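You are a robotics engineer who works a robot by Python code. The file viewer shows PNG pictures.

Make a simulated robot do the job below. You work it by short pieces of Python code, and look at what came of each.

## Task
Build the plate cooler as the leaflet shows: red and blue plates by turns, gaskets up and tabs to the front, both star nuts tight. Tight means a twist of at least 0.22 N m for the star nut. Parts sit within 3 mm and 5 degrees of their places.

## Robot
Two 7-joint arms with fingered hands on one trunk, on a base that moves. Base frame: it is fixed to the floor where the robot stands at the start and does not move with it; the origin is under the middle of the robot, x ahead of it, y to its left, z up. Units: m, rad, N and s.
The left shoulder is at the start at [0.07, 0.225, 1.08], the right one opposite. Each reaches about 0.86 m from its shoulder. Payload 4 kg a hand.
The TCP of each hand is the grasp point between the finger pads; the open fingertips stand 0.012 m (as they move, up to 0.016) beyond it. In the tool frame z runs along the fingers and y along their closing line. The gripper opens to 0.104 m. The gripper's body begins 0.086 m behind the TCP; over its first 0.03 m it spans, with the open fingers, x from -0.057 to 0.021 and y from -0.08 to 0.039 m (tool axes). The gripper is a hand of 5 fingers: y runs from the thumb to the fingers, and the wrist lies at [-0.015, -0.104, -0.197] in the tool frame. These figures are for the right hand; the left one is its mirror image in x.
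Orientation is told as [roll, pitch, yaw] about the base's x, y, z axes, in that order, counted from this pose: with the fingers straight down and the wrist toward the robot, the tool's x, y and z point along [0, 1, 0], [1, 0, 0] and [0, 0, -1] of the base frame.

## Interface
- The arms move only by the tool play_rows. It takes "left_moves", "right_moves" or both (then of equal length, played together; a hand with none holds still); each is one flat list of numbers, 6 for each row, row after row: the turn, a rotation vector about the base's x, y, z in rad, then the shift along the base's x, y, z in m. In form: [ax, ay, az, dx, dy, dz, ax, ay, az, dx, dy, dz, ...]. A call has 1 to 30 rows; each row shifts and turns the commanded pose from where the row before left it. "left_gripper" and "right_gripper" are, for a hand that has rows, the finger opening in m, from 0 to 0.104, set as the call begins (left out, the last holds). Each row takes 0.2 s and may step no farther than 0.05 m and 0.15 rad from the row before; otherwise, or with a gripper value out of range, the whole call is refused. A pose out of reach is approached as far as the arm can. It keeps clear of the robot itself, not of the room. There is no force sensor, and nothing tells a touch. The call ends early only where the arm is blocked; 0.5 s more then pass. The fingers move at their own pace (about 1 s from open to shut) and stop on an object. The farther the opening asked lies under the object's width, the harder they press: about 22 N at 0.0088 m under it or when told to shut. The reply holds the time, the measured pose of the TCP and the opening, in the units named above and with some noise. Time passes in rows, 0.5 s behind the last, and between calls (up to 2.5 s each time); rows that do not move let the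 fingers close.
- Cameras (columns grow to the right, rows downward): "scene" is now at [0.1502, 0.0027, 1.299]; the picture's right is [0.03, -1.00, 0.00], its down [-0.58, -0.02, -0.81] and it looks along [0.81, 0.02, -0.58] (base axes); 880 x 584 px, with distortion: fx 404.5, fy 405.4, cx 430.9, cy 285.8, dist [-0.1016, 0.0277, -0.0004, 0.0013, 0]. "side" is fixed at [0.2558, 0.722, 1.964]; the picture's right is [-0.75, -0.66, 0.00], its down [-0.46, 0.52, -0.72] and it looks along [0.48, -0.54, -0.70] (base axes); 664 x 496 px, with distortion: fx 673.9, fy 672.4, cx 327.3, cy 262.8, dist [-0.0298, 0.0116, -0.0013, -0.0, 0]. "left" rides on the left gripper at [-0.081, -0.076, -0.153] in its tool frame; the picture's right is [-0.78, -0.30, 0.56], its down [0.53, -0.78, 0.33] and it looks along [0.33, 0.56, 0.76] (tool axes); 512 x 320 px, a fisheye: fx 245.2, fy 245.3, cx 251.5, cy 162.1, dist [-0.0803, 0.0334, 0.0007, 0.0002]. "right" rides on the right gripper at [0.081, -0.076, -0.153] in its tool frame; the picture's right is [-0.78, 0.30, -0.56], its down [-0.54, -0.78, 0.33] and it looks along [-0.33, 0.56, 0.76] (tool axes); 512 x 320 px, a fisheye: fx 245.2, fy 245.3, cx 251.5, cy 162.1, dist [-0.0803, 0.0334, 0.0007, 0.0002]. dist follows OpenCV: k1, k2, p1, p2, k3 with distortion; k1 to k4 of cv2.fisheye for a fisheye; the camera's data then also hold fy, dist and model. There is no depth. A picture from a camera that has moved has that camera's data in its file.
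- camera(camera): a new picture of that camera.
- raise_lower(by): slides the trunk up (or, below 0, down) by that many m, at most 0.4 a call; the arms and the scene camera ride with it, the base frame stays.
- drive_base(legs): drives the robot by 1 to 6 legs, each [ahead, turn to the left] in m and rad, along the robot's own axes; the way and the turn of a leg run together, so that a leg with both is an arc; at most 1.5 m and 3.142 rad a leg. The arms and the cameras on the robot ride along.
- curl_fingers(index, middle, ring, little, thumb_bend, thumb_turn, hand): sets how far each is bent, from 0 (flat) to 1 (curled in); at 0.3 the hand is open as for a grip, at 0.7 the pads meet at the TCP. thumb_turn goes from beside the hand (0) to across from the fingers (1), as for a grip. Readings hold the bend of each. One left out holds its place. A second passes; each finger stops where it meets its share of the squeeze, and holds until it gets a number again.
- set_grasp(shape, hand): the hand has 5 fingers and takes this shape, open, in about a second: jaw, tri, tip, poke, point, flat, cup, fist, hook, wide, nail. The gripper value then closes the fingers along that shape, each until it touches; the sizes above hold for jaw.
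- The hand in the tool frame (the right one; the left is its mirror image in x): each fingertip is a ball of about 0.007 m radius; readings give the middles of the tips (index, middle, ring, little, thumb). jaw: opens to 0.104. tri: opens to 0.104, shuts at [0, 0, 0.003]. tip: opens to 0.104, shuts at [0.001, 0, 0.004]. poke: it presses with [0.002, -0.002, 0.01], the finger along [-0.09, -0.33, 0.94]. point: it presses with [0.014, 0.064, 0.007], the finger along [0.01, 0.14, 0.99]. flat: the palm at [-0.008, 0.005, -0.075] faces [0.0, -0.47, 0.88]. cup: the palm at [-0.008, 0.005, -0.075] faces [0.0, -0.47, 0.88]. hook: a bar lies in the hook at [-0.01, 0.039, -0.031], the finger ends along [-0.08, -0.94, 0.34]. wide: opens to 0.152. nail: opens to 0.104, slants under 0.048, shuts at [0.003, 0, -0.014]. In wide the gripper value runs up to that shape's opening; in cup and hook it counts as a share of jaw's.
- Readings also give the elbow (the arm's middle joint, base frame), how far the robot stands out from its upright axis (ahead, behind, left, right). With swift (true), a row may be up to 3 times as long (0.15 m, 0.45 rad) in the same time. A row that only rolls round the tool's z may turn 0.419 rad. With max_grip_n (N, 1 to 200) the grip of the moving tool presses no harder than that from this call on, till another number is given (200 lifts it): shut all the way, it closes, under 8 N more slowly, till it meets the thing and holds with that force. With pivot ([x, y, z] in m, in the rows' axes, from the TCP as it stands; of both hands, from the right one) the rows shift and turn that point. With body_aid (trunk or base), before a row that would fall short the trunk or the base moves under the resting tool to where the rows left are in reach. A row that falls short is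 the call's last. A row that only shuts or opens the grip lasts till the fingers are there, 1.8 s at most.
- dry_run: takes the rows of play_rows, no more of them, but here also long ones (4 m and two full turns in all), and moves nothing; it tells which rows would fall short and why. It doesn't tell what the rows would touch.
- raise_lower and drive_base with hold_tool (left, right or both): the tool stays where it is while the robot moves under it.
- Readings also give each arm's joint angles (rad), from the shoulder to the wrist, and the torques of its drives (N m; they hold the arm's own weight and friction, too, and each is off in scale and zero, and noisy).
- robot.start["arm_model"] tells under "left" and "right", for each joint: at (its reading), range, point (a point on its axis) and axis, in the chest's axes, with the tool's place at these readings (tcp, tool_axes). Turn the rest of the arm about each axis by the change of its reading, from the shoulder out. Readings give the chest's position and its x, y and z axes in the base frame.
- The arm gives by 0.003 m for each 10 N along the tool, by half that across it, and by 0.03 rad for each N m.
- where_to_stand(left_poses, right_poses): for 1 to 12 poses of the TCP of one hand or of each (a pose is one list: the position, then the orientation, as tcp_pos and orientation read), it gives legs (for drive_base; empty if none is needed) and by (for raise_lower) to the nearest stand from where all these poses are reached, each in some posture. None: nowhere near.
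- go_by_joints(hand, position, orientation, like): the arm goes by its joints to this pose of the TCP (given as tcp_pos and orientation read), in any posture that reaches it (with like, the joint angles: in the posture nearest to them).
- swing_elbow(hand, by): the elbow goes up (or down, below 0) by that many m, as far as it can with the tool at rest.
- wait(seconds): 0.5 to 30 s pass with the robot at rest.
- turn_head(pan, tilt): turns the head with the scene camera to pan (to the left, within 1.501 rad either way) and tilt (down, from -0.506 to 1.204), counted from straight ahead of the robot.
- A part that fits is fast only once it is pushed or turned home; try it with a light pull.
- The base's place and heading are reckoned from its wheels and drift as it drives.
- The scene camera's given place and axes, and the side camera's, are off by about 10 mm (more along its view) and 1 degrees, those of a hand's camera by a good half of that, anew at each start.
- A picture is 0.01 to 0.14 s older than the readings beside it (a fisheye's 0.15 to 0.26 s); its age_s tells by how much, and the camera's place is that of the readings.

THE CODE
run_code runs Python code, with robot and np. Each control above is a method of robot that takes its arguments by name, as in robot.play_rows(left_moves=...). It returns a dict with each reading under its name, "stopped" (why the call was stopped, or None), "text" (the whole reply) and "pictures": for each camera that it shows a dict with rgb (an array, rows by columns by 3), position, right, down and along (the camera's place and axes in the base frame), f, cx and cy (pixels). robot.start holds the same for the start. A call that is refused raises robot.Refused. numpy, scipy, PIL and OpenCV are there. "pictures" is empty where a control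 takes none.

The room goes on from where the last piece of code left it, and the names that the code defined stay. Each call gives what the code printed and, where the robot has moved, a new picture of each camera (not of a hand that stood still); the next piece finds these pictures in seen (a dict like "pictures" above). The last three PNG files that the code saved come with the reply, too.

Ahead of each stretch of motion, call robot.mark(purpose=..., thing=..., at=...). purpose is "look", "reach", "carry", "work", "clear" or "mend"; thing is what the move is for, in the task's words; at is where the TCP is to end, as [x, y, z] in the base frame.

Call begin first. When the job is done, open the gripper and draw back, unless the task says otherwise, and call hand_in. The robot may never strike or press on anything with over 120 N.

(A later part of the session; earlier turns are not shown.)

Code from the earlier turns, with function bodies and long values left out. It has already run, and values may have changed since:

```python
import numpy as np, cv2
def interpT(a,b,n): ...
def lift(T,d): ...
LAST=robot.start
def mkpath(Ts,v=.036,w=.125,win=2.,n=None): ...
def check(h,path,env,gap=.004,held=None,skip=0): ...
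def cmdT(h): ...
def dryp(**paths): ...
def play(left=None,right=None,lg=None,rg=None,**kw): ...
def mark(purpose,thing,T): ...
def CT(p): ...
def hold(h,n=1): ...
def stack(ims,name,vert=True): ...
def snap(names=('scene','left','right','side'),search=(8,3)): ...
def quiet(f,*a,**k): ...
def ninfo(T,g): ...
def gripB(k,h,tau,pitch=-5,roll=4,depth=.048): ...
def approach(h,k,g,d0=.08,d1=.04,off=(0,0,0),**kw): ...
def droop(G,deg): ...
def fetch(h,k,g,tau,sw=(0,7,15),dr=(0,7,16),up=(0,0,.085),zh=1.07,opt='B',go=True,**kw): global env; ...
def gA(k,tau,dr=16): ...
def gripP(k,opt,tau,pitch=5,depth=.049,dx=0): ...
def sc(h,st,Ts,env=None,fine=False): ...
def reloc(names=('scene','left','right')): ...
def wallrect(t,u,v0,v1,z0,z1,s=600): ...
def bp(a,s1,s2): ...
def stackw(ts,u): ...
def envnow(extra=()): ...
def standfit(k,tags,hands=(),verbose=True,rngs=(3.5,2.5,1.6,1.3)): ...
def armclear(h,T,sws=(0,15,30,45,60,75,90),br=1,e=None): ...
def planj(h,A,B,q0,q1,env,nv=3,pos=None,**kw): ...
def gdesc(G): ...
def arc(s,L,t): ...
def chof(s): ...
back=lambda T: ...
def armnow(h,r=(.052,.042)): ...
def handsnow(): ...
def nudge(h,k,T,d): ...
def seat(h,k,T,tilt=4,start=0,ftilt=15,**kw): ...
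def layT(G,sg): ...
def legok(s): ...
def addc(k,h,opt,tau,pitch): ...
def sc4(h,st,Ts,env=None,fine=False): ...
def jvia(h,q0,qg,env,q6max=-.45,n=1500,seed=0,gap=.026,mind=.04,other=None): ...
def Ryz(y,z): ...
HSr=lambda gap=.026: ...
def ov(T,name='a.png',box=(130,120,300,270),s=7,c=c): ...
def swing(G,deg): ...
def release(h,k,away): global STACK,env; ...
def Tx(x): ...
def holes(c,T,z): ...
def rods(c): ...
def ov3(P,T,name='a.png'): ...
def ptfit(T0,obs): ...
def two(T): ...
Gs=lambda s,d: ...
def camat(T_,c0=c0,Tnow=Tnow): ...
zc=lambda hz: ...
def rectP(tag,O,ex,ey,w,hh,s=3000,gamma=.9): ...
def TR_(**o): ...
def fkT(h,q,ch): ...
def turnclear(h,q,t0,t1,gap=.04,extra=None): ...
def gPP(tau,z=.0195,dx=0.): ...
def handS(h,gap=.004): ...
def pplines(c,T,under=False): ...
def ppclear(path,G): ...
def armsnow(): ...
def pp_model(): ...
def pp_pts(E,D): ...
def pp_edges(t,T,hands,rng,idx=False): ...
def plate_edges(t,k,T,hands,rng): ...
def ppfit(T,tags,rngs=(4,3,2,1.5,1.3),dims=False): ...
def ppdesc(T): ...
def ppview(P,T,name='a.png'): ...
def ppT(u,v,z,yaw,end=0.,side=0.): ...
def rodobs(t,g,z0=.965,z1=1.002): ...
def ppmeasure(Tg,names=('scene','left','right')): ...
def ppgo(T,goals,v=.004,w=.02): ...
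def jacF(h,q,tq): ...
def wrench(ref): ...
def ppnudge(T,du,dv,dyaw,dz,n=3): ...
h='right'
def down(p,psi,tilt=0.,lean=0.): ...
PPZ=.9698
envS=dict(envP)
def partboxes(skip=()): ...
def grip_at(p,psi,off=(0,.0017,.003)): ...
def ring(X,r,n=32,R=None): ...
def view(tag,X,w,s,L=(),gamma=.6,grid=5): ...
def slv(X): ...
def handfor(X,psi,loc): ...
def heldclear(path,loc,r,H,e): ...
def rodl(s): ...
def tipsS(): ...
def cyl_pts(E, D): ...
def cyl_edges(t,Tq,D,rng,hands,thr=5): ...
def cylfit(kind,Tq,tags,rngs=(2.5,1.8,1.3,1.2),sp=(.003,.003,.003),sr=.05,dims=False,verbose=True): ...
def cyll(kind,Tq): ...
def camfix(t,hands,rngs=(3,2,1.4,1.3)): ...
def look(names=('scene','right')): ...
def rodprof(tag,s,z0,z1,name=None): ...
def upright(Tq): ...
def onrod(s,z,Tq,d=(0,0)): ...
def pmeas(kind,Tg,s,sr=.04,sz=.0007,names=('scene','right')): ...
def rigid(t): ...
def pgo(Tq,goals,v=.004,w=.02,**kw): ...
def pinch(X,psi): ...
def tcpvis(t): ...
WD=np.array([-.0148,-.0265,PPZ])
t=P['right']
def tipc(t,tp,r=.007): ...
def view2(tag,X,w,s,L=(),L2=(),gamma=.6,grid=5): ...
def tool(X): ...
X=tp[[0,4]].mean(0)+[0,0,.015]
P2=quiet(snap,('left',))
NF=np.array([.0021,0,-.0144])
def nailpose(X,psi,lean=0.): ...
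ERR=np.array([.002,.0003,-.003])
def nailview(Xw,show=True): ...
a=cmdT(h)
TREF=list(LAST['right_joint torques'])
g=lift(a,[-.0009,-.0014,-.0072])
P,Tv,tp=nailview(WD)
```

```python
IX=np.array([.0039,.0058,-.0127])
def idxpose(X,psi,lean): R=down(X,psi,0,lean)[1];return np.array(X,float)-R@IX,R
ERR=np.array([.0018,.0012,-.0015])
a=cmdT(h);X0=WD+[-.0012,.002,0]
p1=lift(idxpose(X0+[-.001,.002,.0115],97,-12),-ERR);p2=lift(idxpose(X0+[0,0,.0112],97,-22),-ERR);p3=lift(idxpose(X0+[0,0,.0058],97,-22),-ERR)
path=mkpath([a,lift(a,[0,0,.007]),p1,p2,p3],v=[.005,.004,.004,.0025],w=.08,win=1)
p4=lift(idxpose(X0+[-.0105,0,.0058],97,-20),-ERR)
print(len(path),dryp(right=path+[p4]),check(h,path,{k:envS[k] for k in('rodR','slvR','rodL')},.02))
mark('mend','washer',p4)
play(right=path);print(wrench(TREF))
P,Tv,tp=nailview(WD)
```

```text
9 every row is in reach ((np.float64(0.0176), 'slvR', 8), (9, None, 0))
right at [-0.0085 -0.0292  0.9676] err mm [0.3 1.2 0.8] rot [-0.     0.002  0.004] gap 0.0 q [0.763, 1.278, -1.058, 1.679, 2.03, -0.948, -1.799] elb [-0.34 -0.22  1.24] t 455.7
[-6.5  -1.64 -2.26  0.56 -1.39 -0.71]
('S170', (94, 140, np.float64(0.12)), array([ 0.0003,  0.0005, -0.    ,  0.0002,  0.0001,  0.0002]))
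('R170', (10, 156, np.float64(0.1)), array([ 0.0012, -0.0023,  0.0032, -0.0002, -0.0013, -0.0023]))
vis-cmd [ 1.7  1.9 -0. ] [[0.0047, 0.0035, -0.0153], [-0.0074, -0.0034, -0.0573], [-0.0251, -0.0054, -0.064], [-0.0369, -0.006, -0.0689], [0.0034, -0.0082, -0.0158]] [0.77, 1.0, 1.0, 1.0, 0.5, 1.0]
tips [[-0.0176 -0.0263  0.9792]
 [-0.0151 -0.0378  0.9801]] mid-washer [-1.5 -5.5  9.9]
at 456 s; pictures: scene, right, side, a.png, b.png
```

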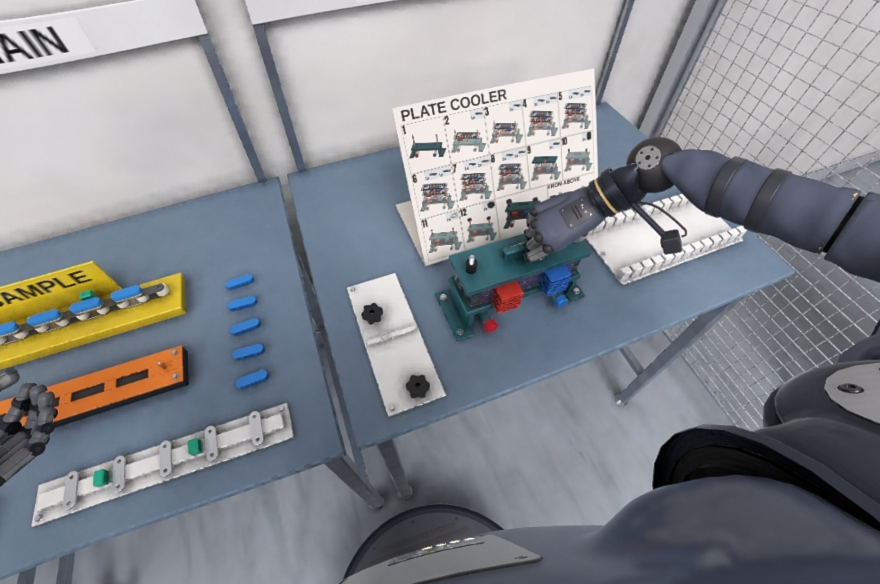

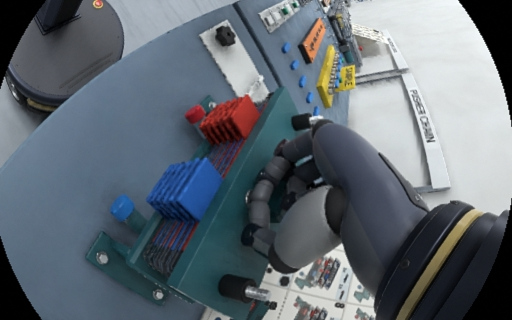

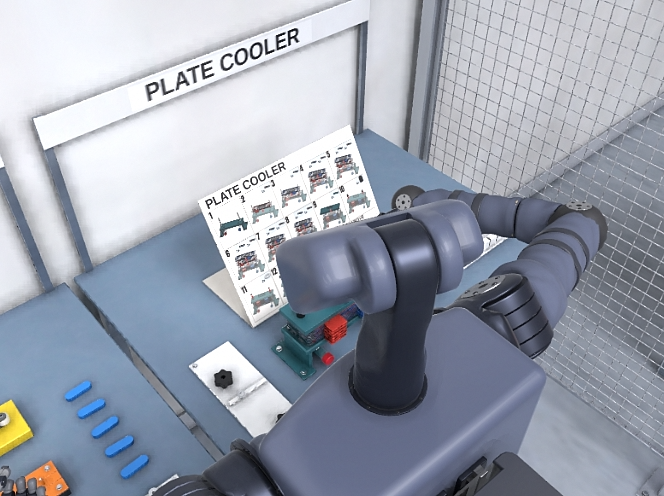

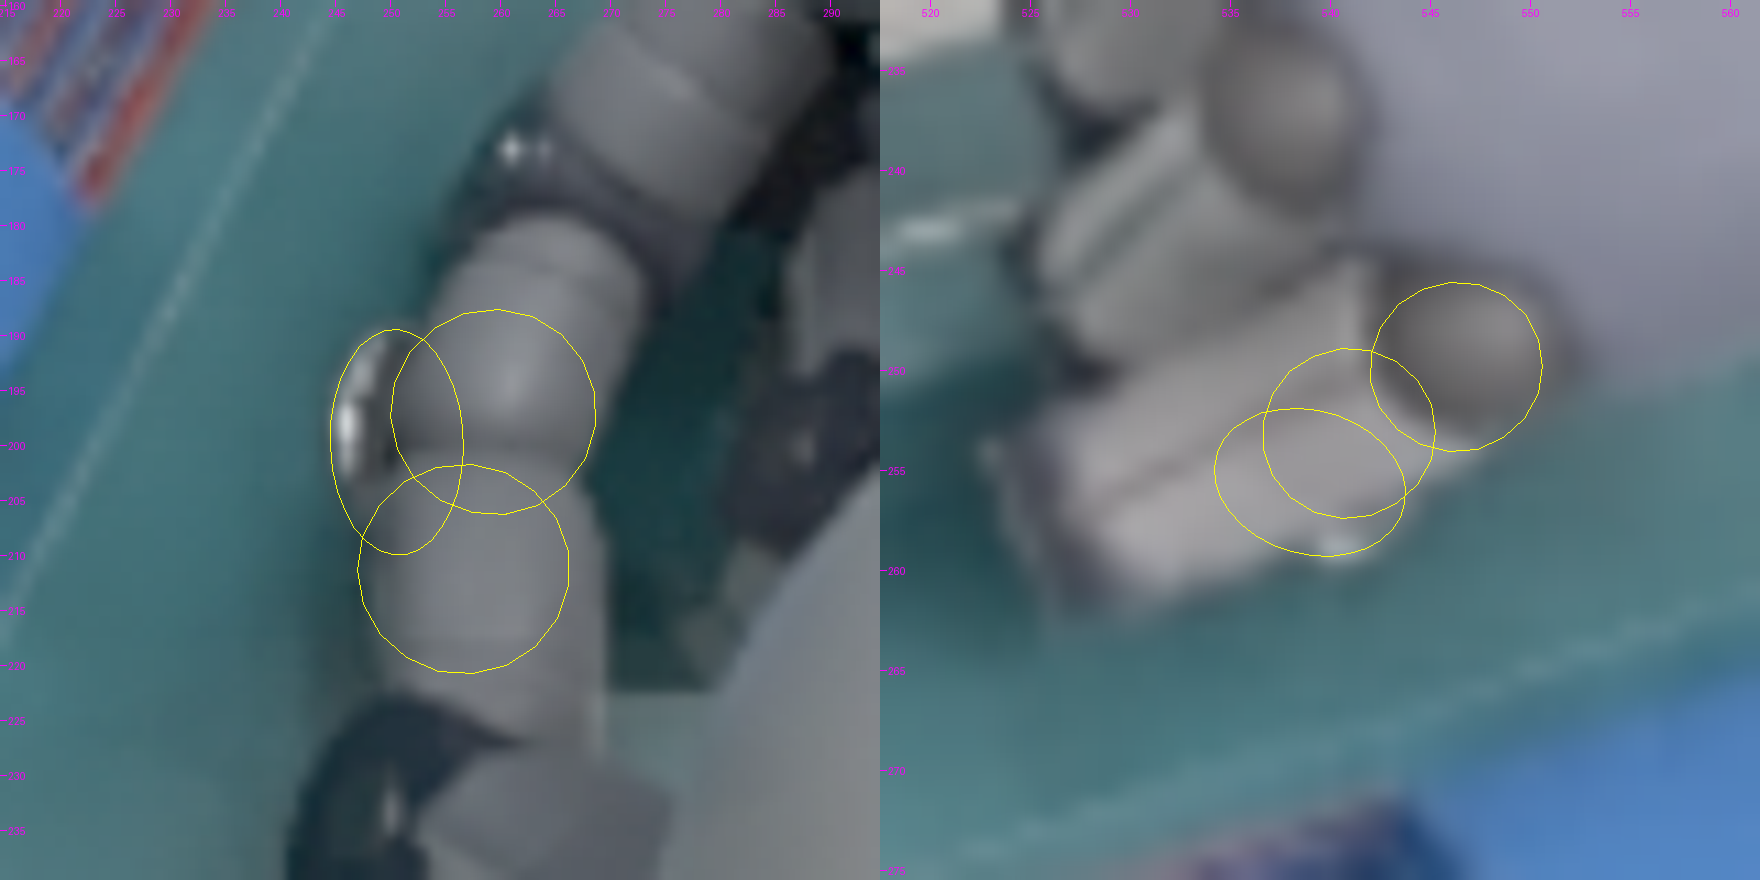

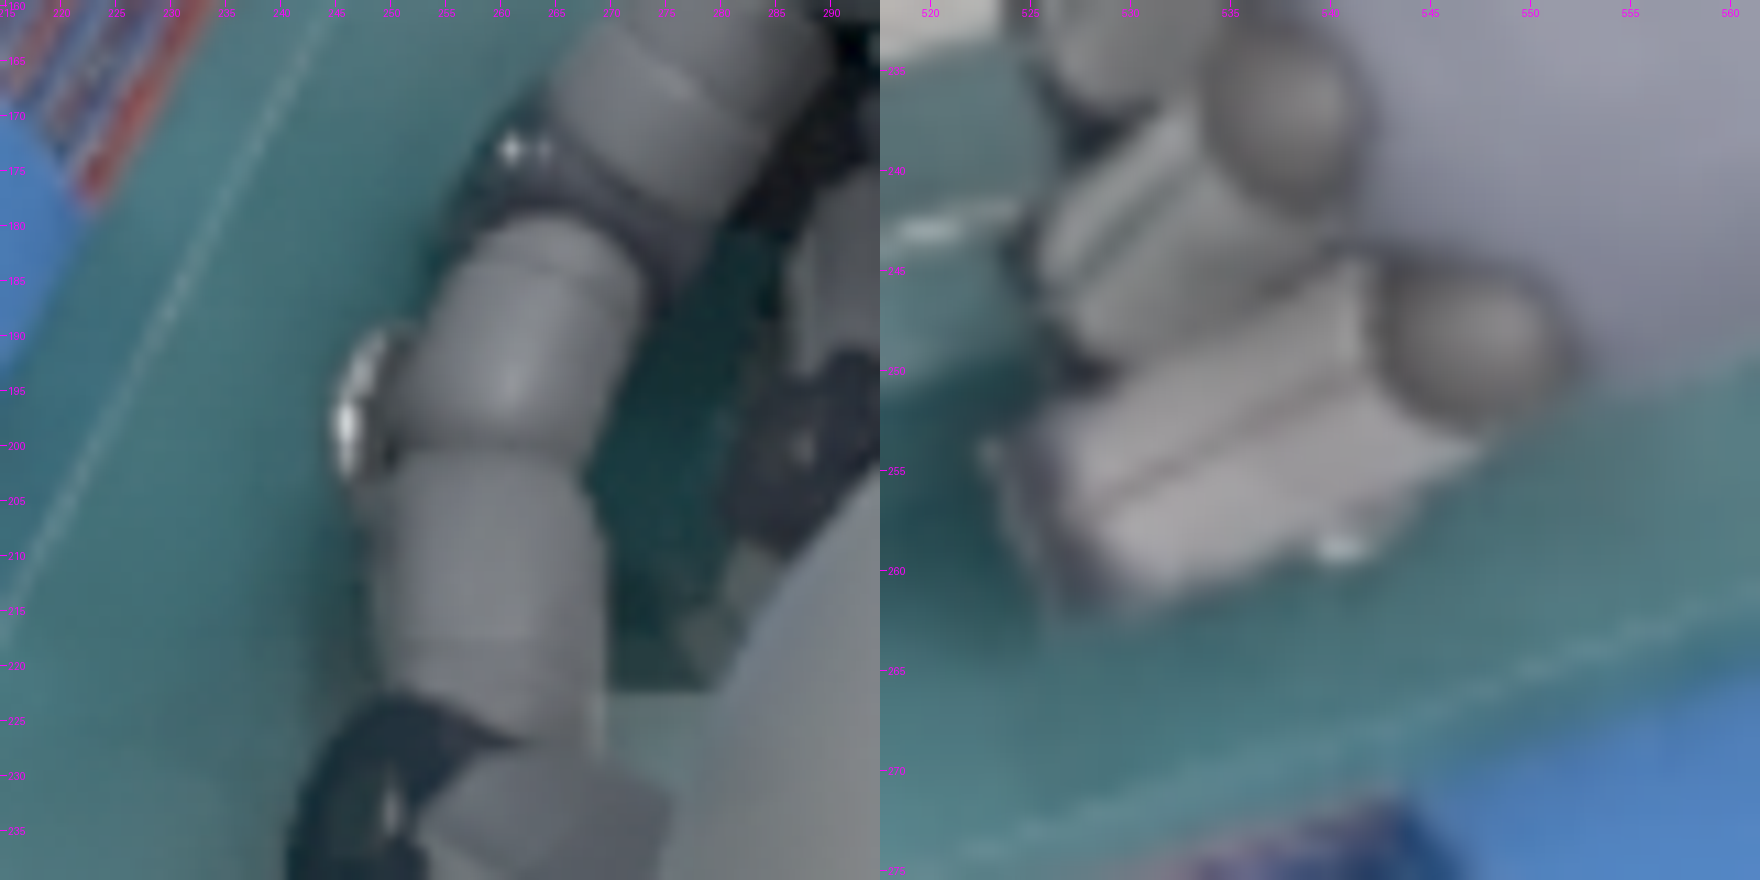

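```python
a=cmdT(h)
play(right=mkpath([a,lift(a,[0,0,-.0018]),lift(a,[-.0098,0,-.0018])],v=[.002,.0028],win=1));print(wrench(TREF))
P,Tv,tp=nailview(WD+[-.0098,0,0])
```

```text
right at [-0.0157 -0.029   0.9675] err mm [2.9 1.5 2.5] rot [ 0.001 -0.004 -0.   ] gap 0.0 q [0.742, 1.304, -1.056, 1.71, 2.04, -0.923, -1.806] elb [-0.35 -0.22  1.24] t 457.2
[-11.24  -2.79  -4.9    0.68  -2.06  -1.06]
('S171', (96, 139, np.float64(0.14)), array([ 0.0004,  0.0004,  0.0001, -0.0002,  0.0001,  0.0002]))
('R171', (10, 142, np.float64(0.1)), array([ 0.0031, -0.0013,  0.0004, -0.0019, -0.0007, -0.0006]))
vis-cmd [4.1 2.4 1.4] [[0.0047, 0.0035, -0.0153], [-0.0074, -0.0034, -0.0573], [-0.0251, -0.0054, -0.064], [-0.0369, -0.006, -0.0689], [0.0036, -0.0071, -0.0167]] [0.77, 1.0, 1.0, 1.0, 0.5, 1.0]
tips [[-0.025  -0.0258  0.9787]
 [-0.0232 -0.0363  0.9804]] mid-washer [ 0.5 -4.5  9.8]
at 457 s; pictures: scene, right, side, a.png, b.png
```

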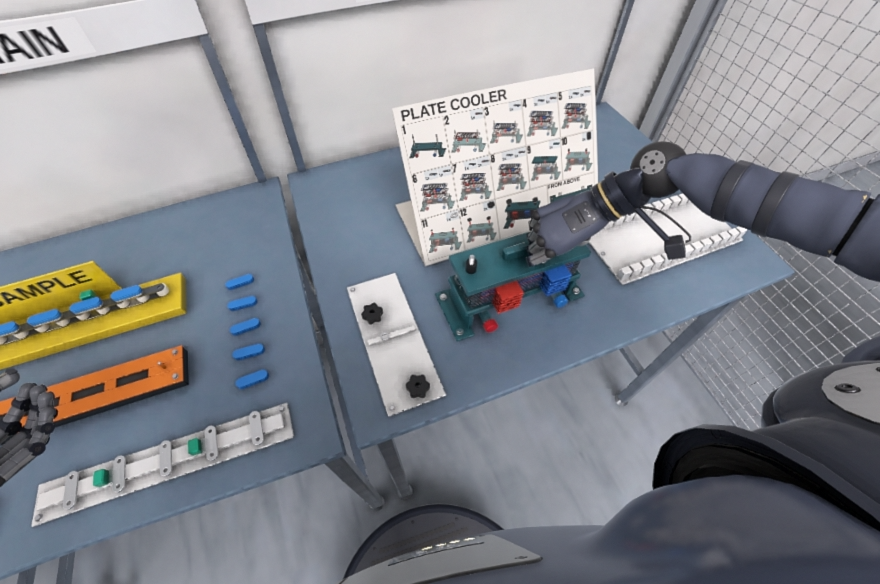

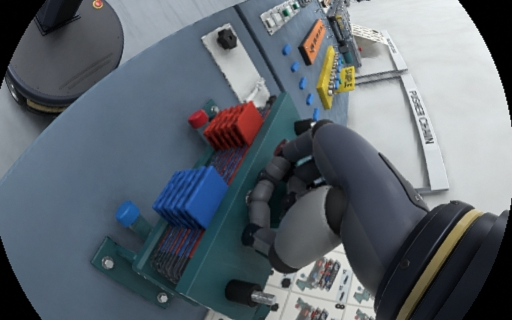

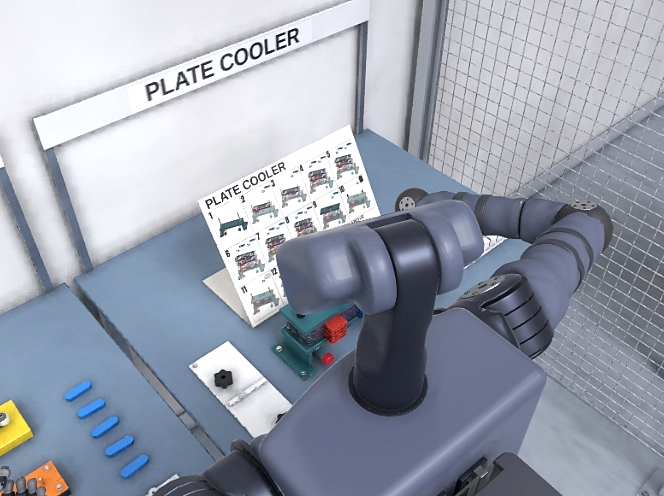

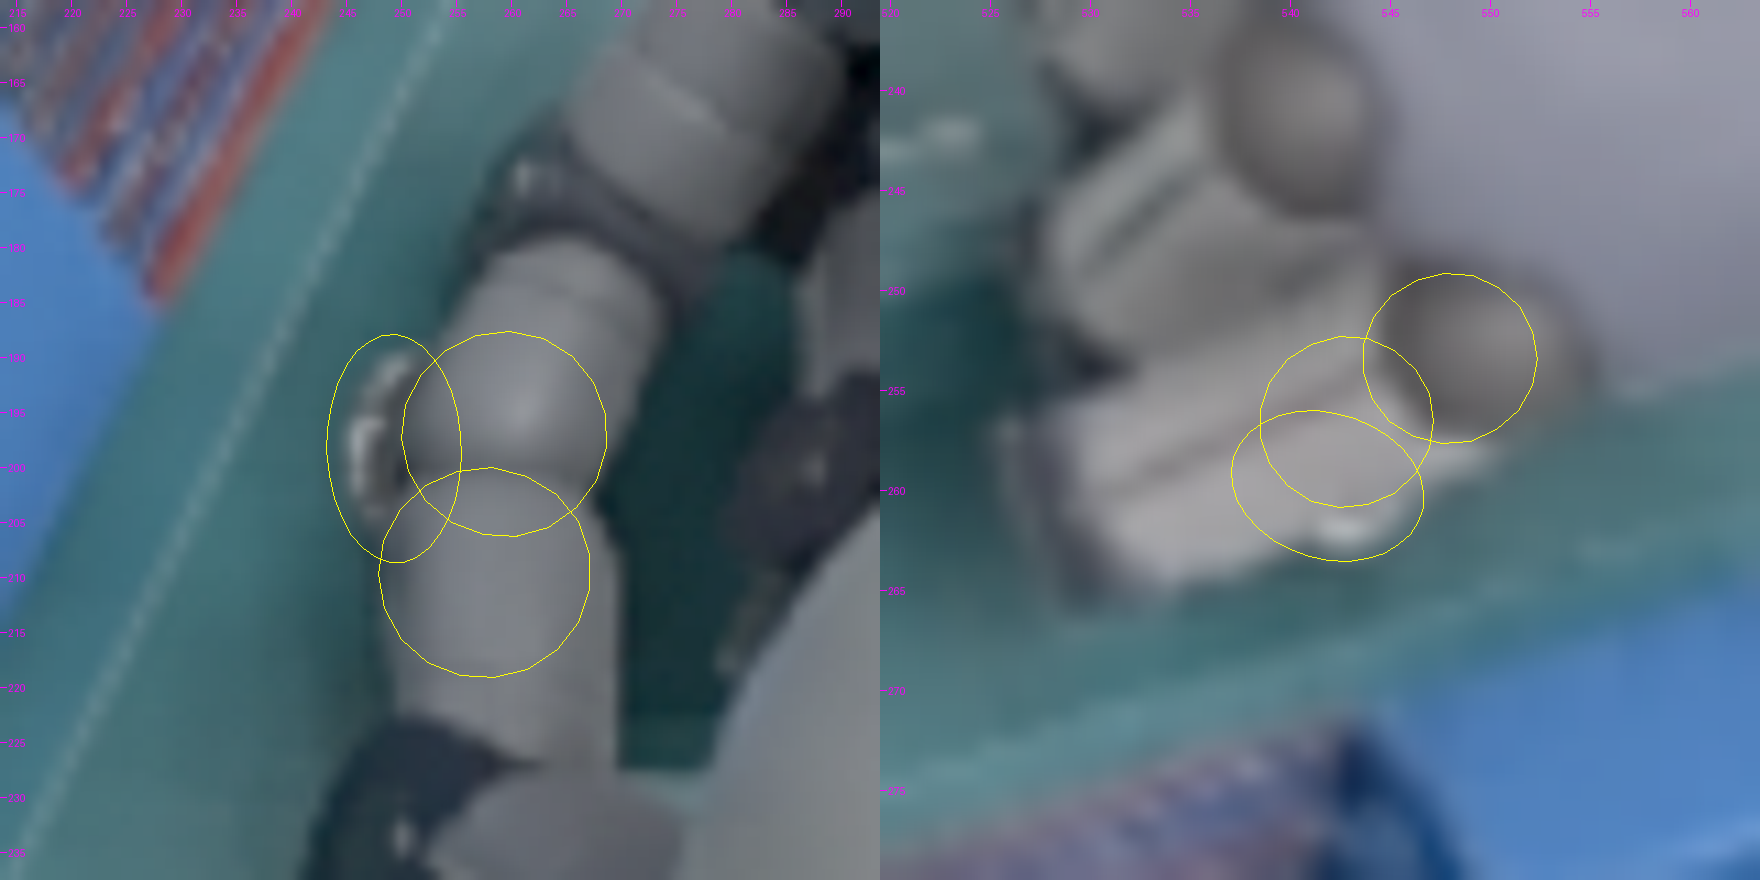

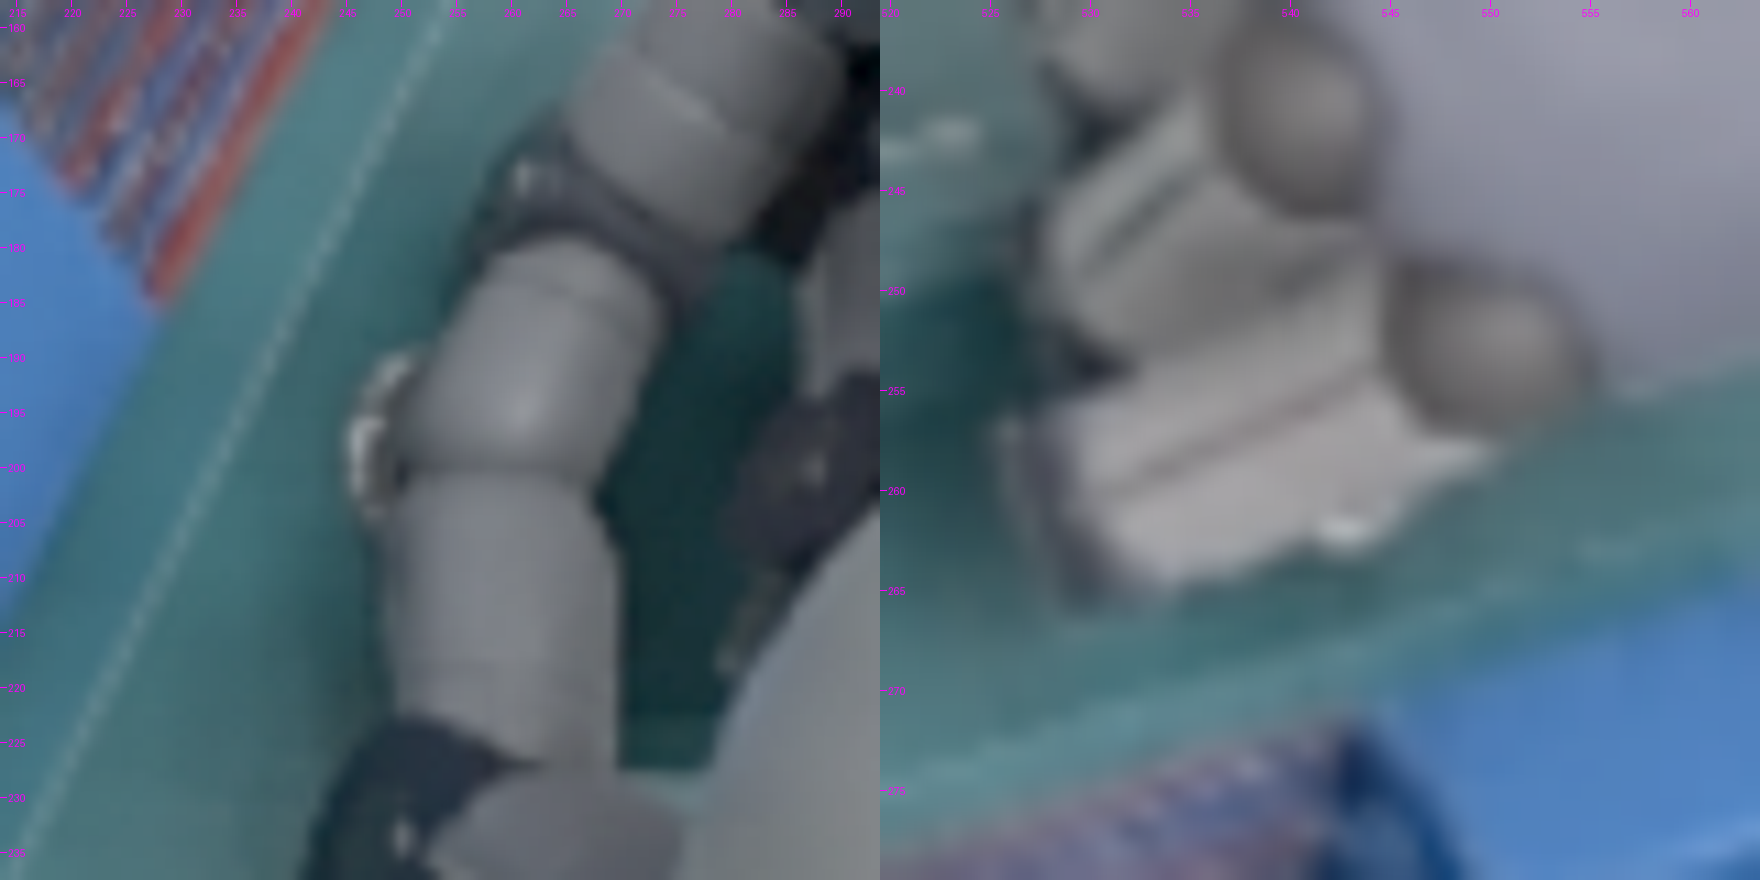

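```python
a=cmdT(h)
mark('mend','washer',nailpose([-.0255,-.0265,PPZ+.007],97,0))
play(right=mkpath([a,lift(a,[-.003,0,.0003]),lift(a,[-.002,0,.009])],v=[.003,.005],win=1))
WD=np.array([-.0252,-.0265,PPZ])
g=lift(nailpose(WD+[0,0,.0135],95,-2),-np.array([.0015,.0015,-.0015]))
play(right=mkpath([cmdT(h),lift(interpT(cmdT(h),g,2)[1],[0,0,.003]),g],v=.004,w=.09,win=1),rg=.026)
TREF=list(LAST['right_joint torques'])
P,Tv,tp=nailview(WD)
TW=cylfit('w',(WD,np.eye(3)),[P['right']],sp=(.003,.003,1e-5),sr=1e-4);TW=cylfit('w',TW,list(P.values()),sp=(.003,.003,1e-5),sr=1e-4)
```

```text
right at [-0.0203 -0.0299  0.9729] err mm [ 0.2  0.6 -1.1] rot [ 0.001  0.    -0.   ] gap 0.0 q [0.74, 1.321, -1.051, 1.728, 2.044, -0.929, -1.799] elb [-0.36 -0.22  1.24] t 458.3
right at [-0.0228 -0.0263  0.968 ] err mm [ 1.3  1.5 -2.5] rot [-0.004 -0.002 -0.   ] gap 0.0267 q [0.929, 1.154, -1.141, 1.541, 1.976, -1.265, -1.511] elb [-0.3  -0.21  1.23] t 459.9
('S172', (86, 142, np.float64(0.1)), array([ 0.001 ,  0.0014,  0.0008,  0.0001, -0.0005,  0.0011]))
('R172', (6, 123, np.float64(0.12)), array([ 0.0028, -0.0019,  0.0015, -0.0003, -0.0008, -0.0013]))
vis-cmd [ 2.3  1.  -1.9] [[0.0017, 0.0213, -0.0137], [-0.0079, -0.0025, -0.0465], [-0.0251, -0.0068, -0.0556], [-0.0371, -0.0081, -0.0617], [0.0019, -0.0215, -0.0145]] [0.71, 0.93, 0.95, 0.96, 0.5, 1.0]
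tips [[-0.0258 -0.0058  0.9821]
 [-0.0224 -0.0484  0.983 ]] mid-washer [ 1.1 -0.6 12.8]
fit [-26.6  -26.96 969.8 ] tilt [-0.  0.] [('R172', 80, np.float64(0.29))] 
fit [-26.83 -27.   969.8 ] tilt [0. 0.] [('S172', 40, np.float64(0.5)), ('R172', 80, np.float64(0.21))]
at 460 s; pictures: scene, right, side, a.png, b.png
```

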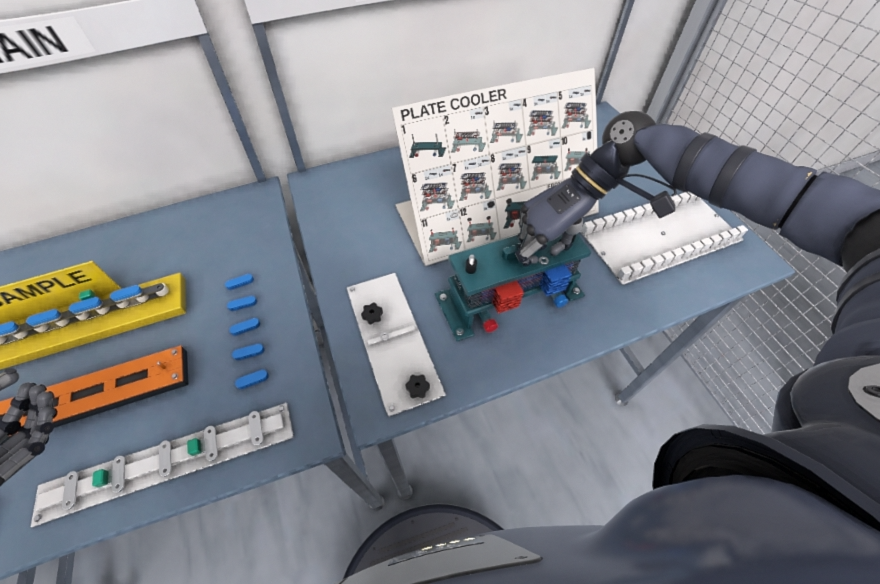

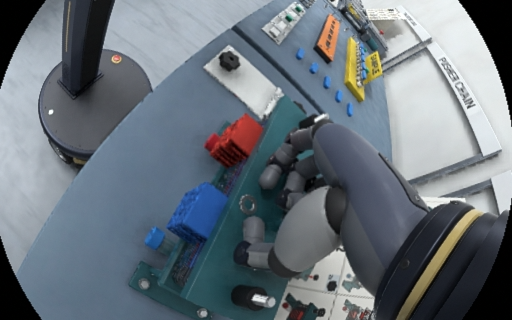

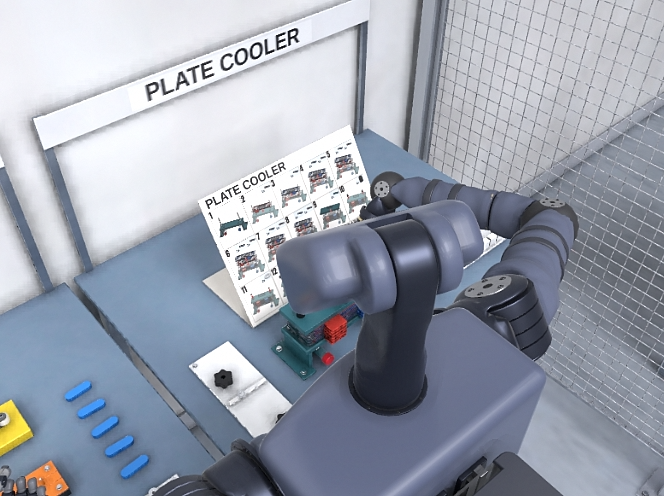

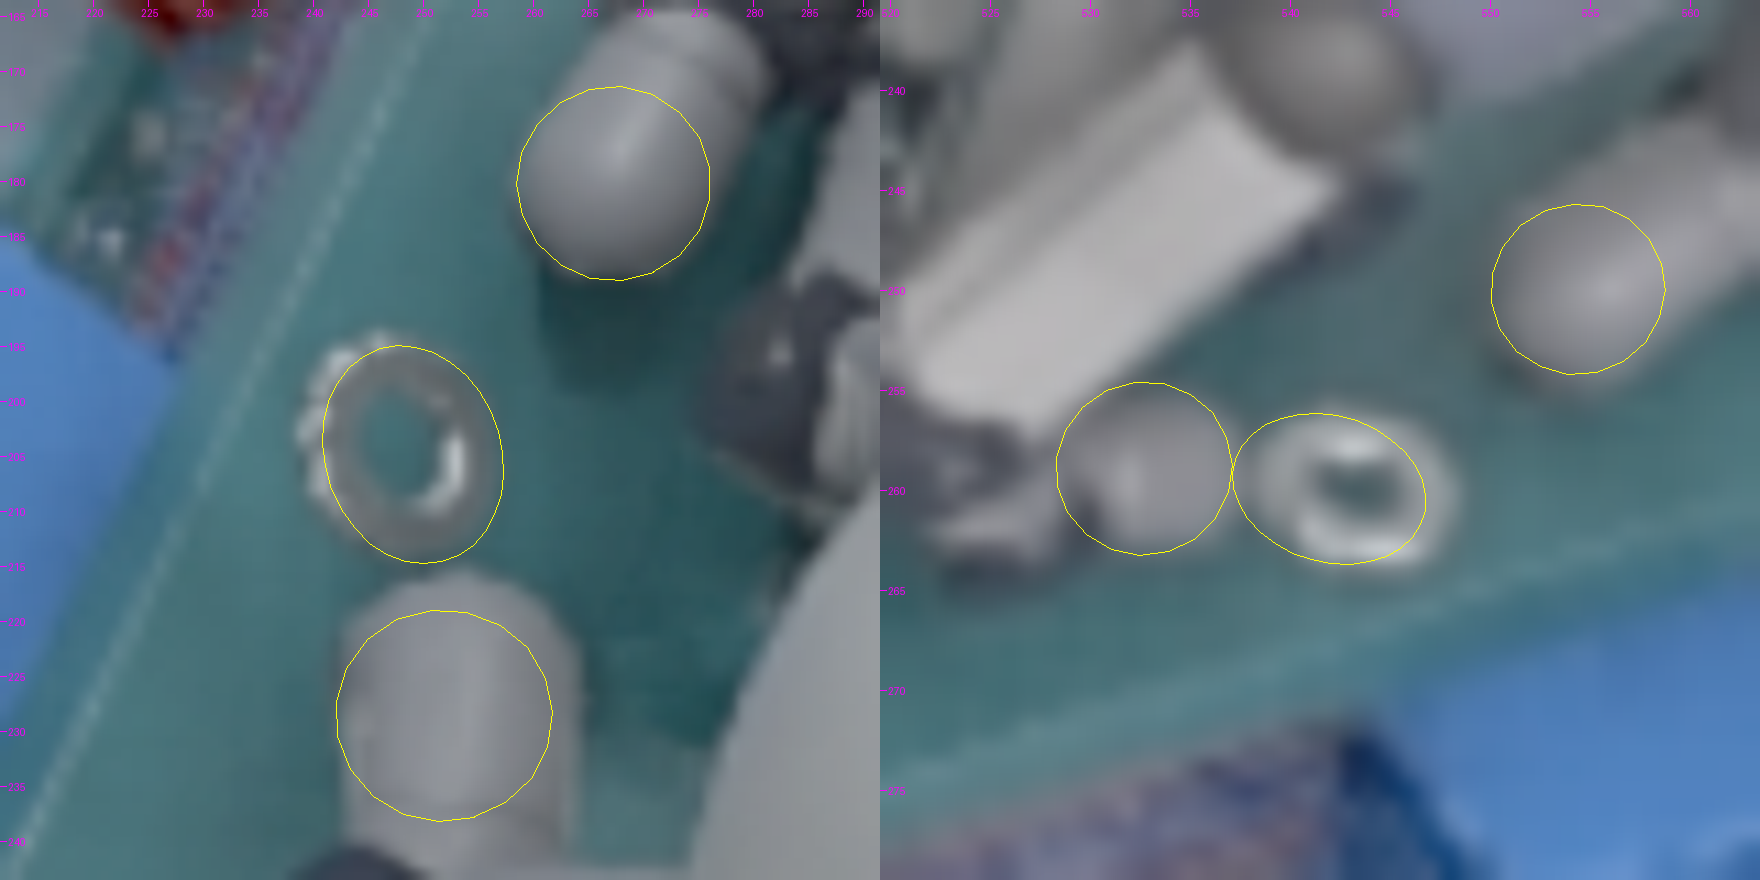

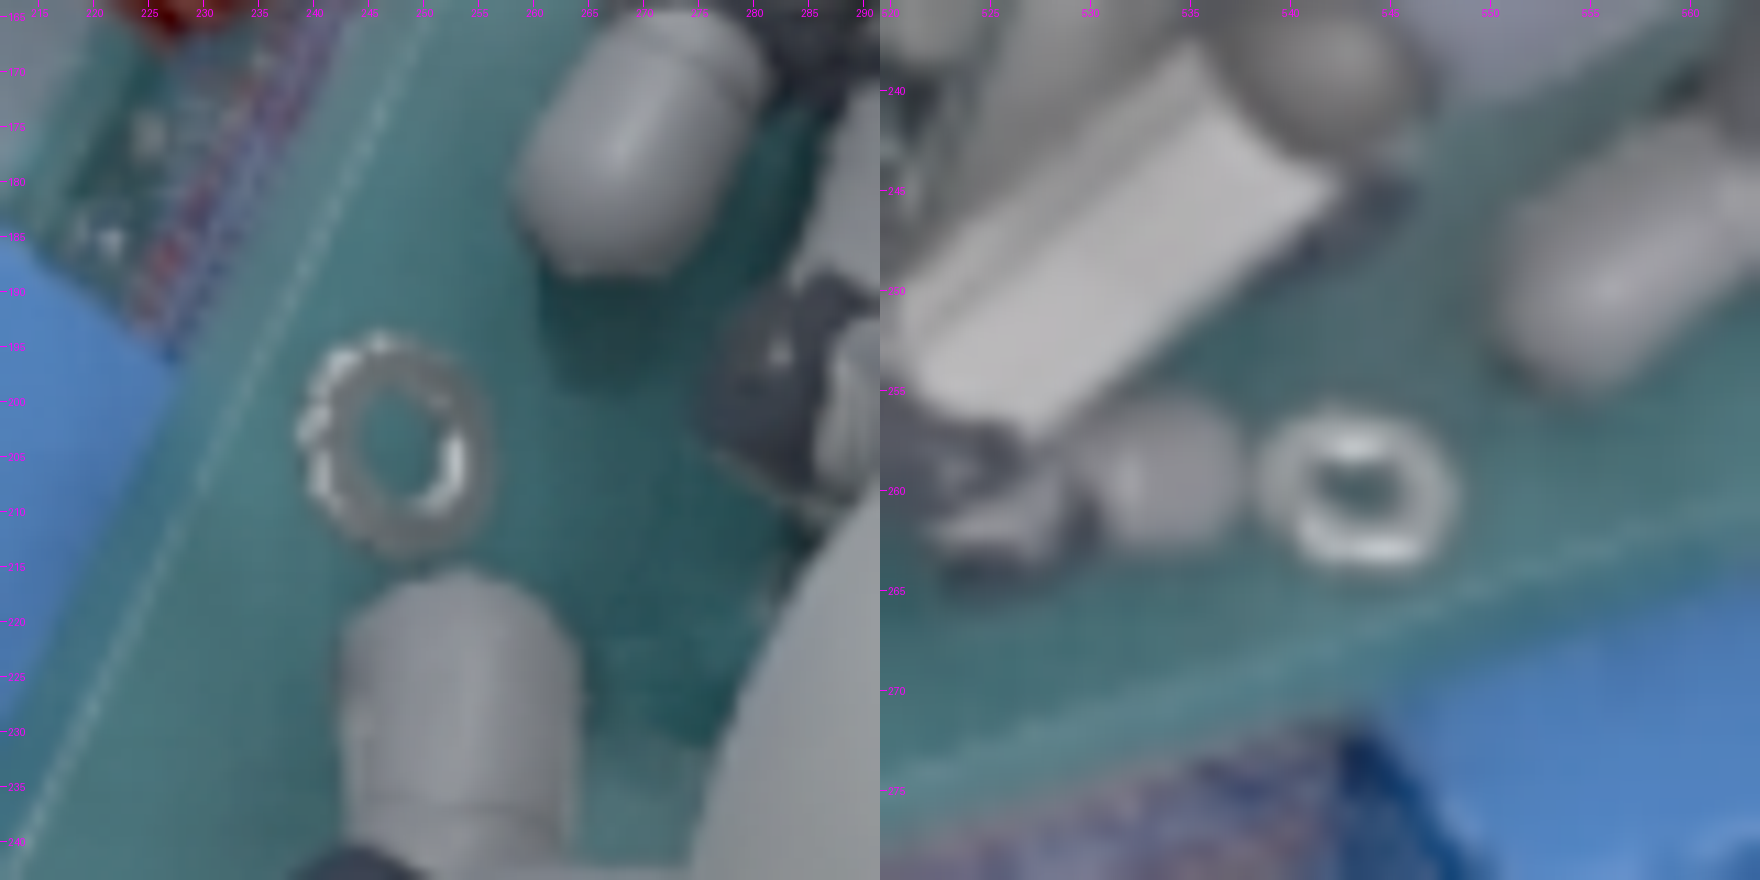

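```python
WD=np.array([-.0268,-.0270,PPZ])
a=cmdT(h);g=lift(a,[-.003,-.0002,-.0078])
mark('mend','washer',g)
play(right=mkpath([a,lift(a,[-.003,-.0002,-.002]),g],v=[.0035,.0028],win=1));print(wrench(TREF))
P,Tv,tp=nailview(WD)
```

```text
right at [-0.0247 -0.0258  0.9636] err mm [2.4 2.2 0.9] rot [-0.002 -0.005 -0.   ] gap 0.0263 q [0.913, 1.155, -1.141, 1.541, 1.976, -1.251, -1.524] elb [-0.3  -0.21  1.22] t 461.0
[ 5.68  0.39 -4.61  0.02  1.23  0.57]
('S173', (90, 141, np.float64(0.1)), array([ 0.0011,  0.0011,  0.0007,  0.    , -0.0005,  0.0009]))
('R173', (6, 119, np.float64(0.11)), array([ 0.0001, -0.0023,  0.0038, -0.0025,  0.0001, -0.0017]))
vis-cmd [ 2.5  1.4 -0.2] [[0.0016, 0.0197, -0.014], [-0.0079, -0.0025, -0.0465], [-0.0251, -0.0068, -0.0556], [-0.0371, -0.0081, -0.0617], [0.0019, -0.0215, -0.0145]] [0.71, 0.93, 0.95, 0.96, 0.5, 1.0]
tips [[-0.0286 -0.0071  0.9764]
 [-0.0253 -0.0482  0.9769]] mid-washer [-0.1 -0.7  6.9]
at 461 s; pictures: scene, right, side, a.png, b.png
```

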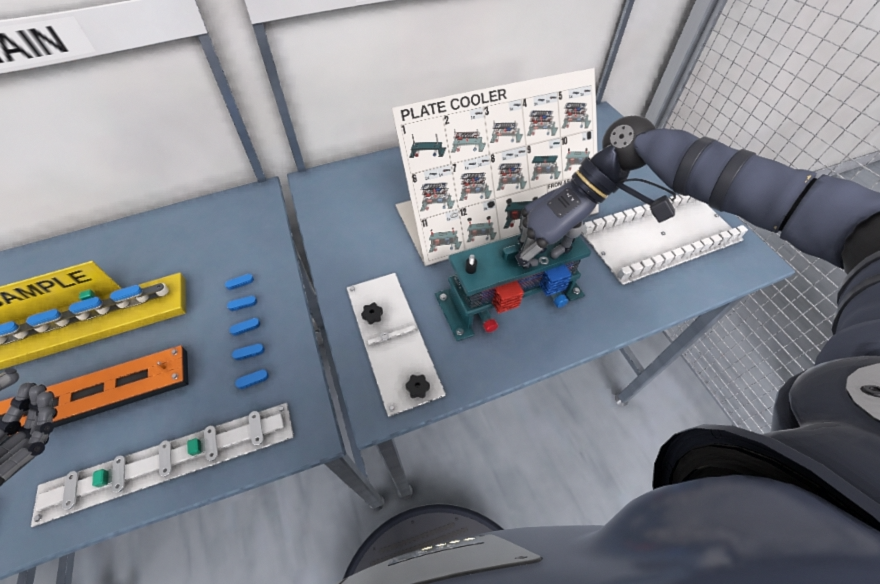

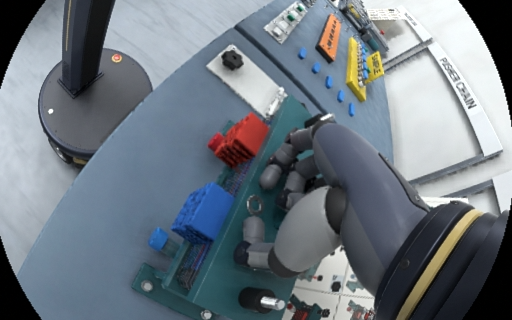

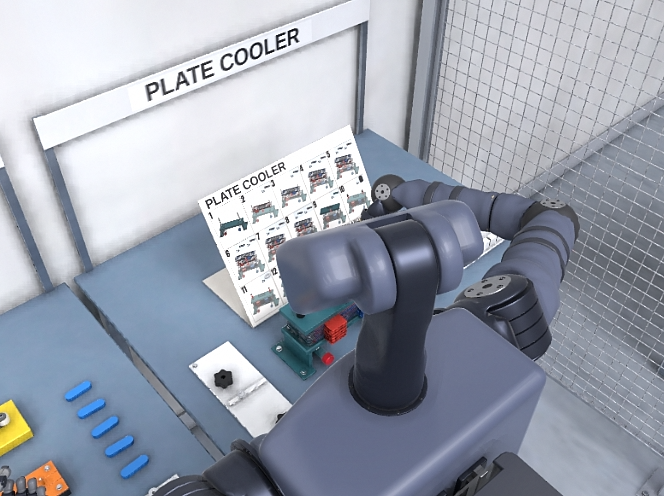

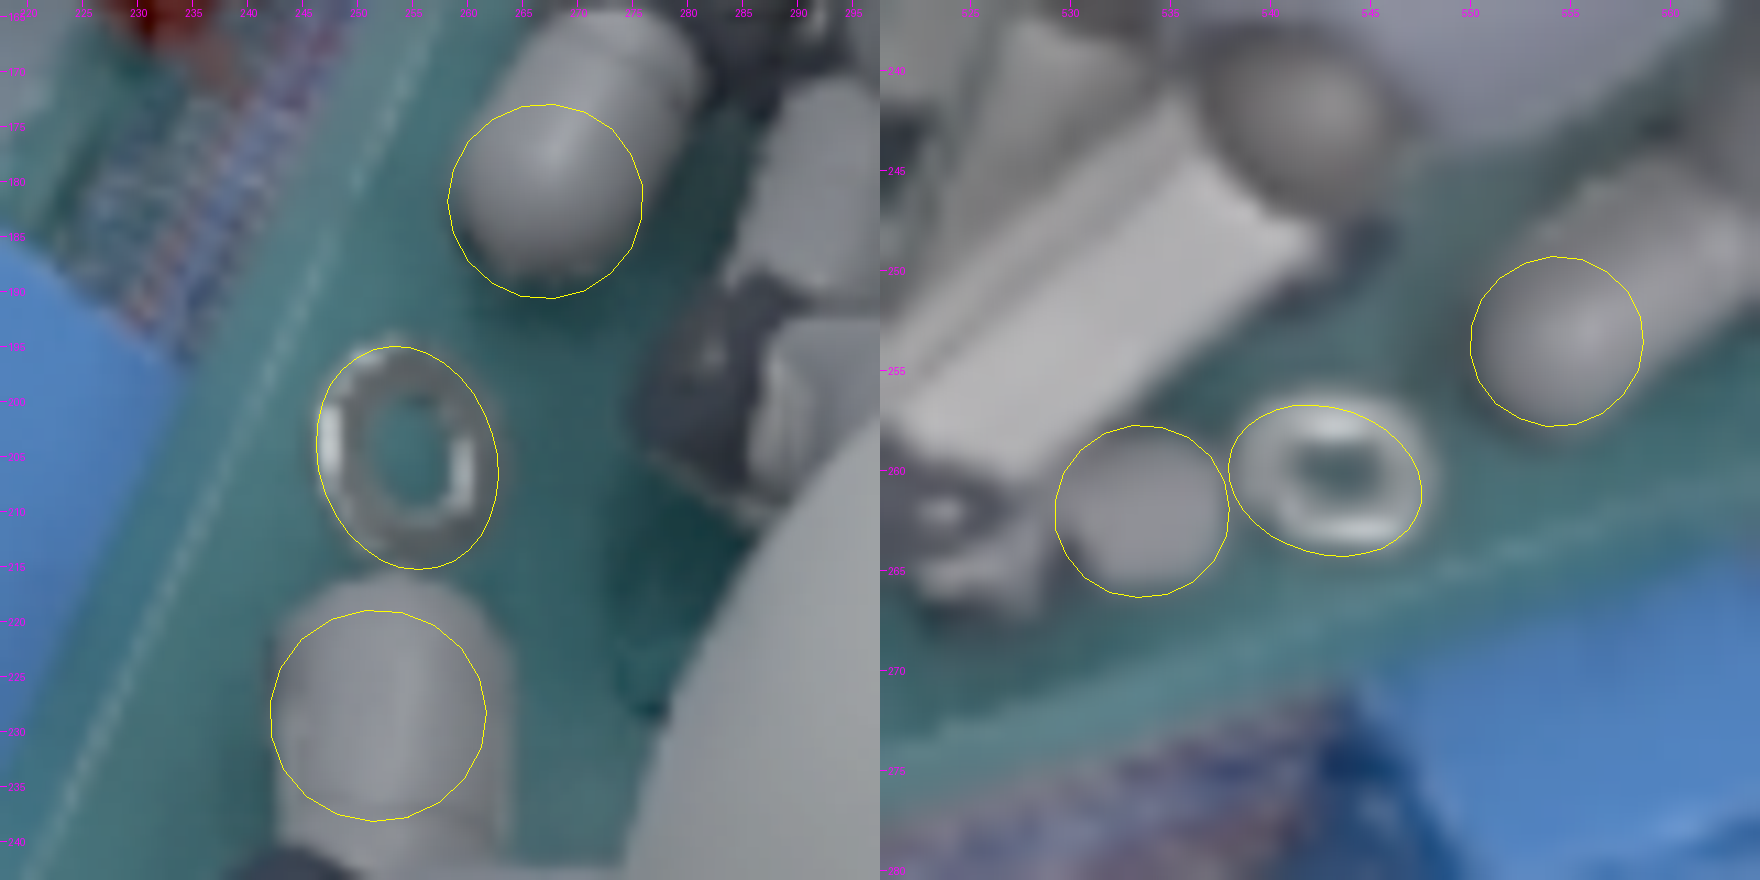

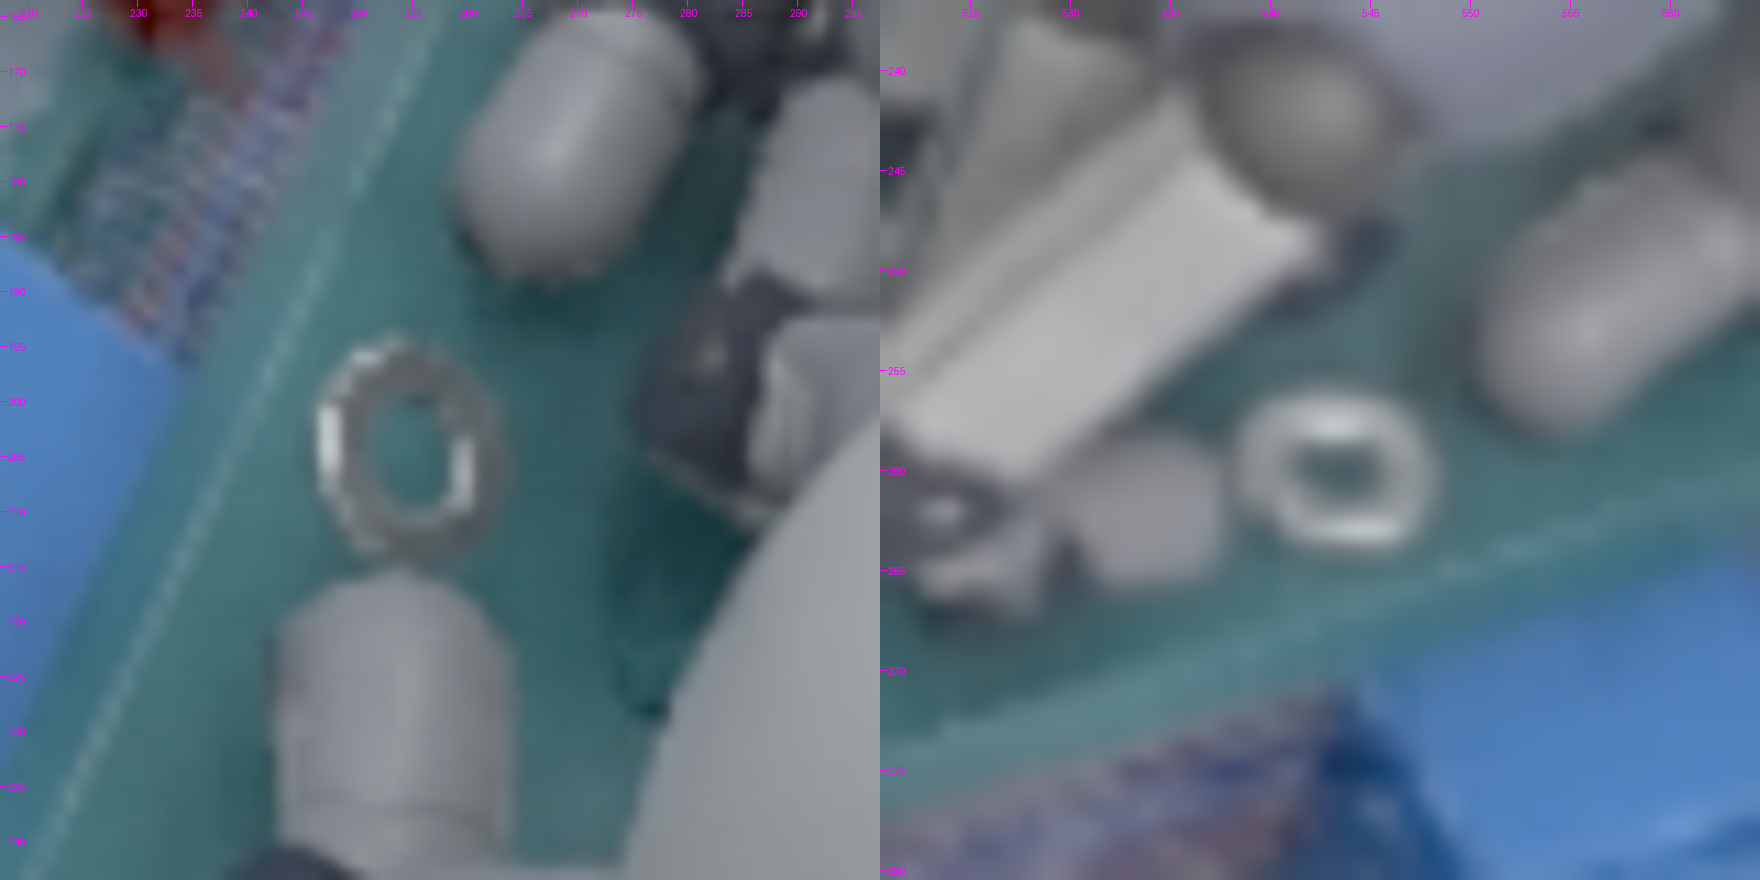

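```python
play(right=hold(h,1),rg=0.,max_grip_n=5);print(wrench(TREF))
P,Tv,tp=nailview(WD)
```

```text
right at [-0.0247 -0.0256  0.9635] err mm [2.4 2.4 0.8] rot [-0.002 -0.005 -0.   ] gap 0.0098 q [0.913, 1.155, -1.14, 1.541, 1.977, -1.251, -1.525] elb [-0.3  -0.21  1.22] t 462.7
[ 6.41 -0.78 -3.76 -0.31  1.67  0.82]
('S174', (90, 141, np.float64(0.11)), array([ 0.0007,  0.0008,  0.0004, -0.0001, -0.0003,  0.0007]))
('R174', (6, 119, np.float64(0.11)), array([ 0.    , -0.0026,  0.0035, -0.0023,  0.0004, -0.002 ]))
vis-cmd [ 2.7  1.9 -0.6] [[0.0034, 0.0111, -0.0142], [-0.0077, -0.003, -0.052], [-0.0247, -0.0069, -0.0589], [-0.0366, -0.0082, -0.0651], [0.003, -0.0138, -0.0152]] [0.74, 0.96, 0.98, 0.99, 0.5, 1.0]
tips [[-0.0294 -0.0154  0.9762]
 [-0.0269 -0.0402  0.9772]] mid-washer [-1.3 -0.8  6.9]
at 463 s; pictures: scene, right, side, a.png, b.png
```

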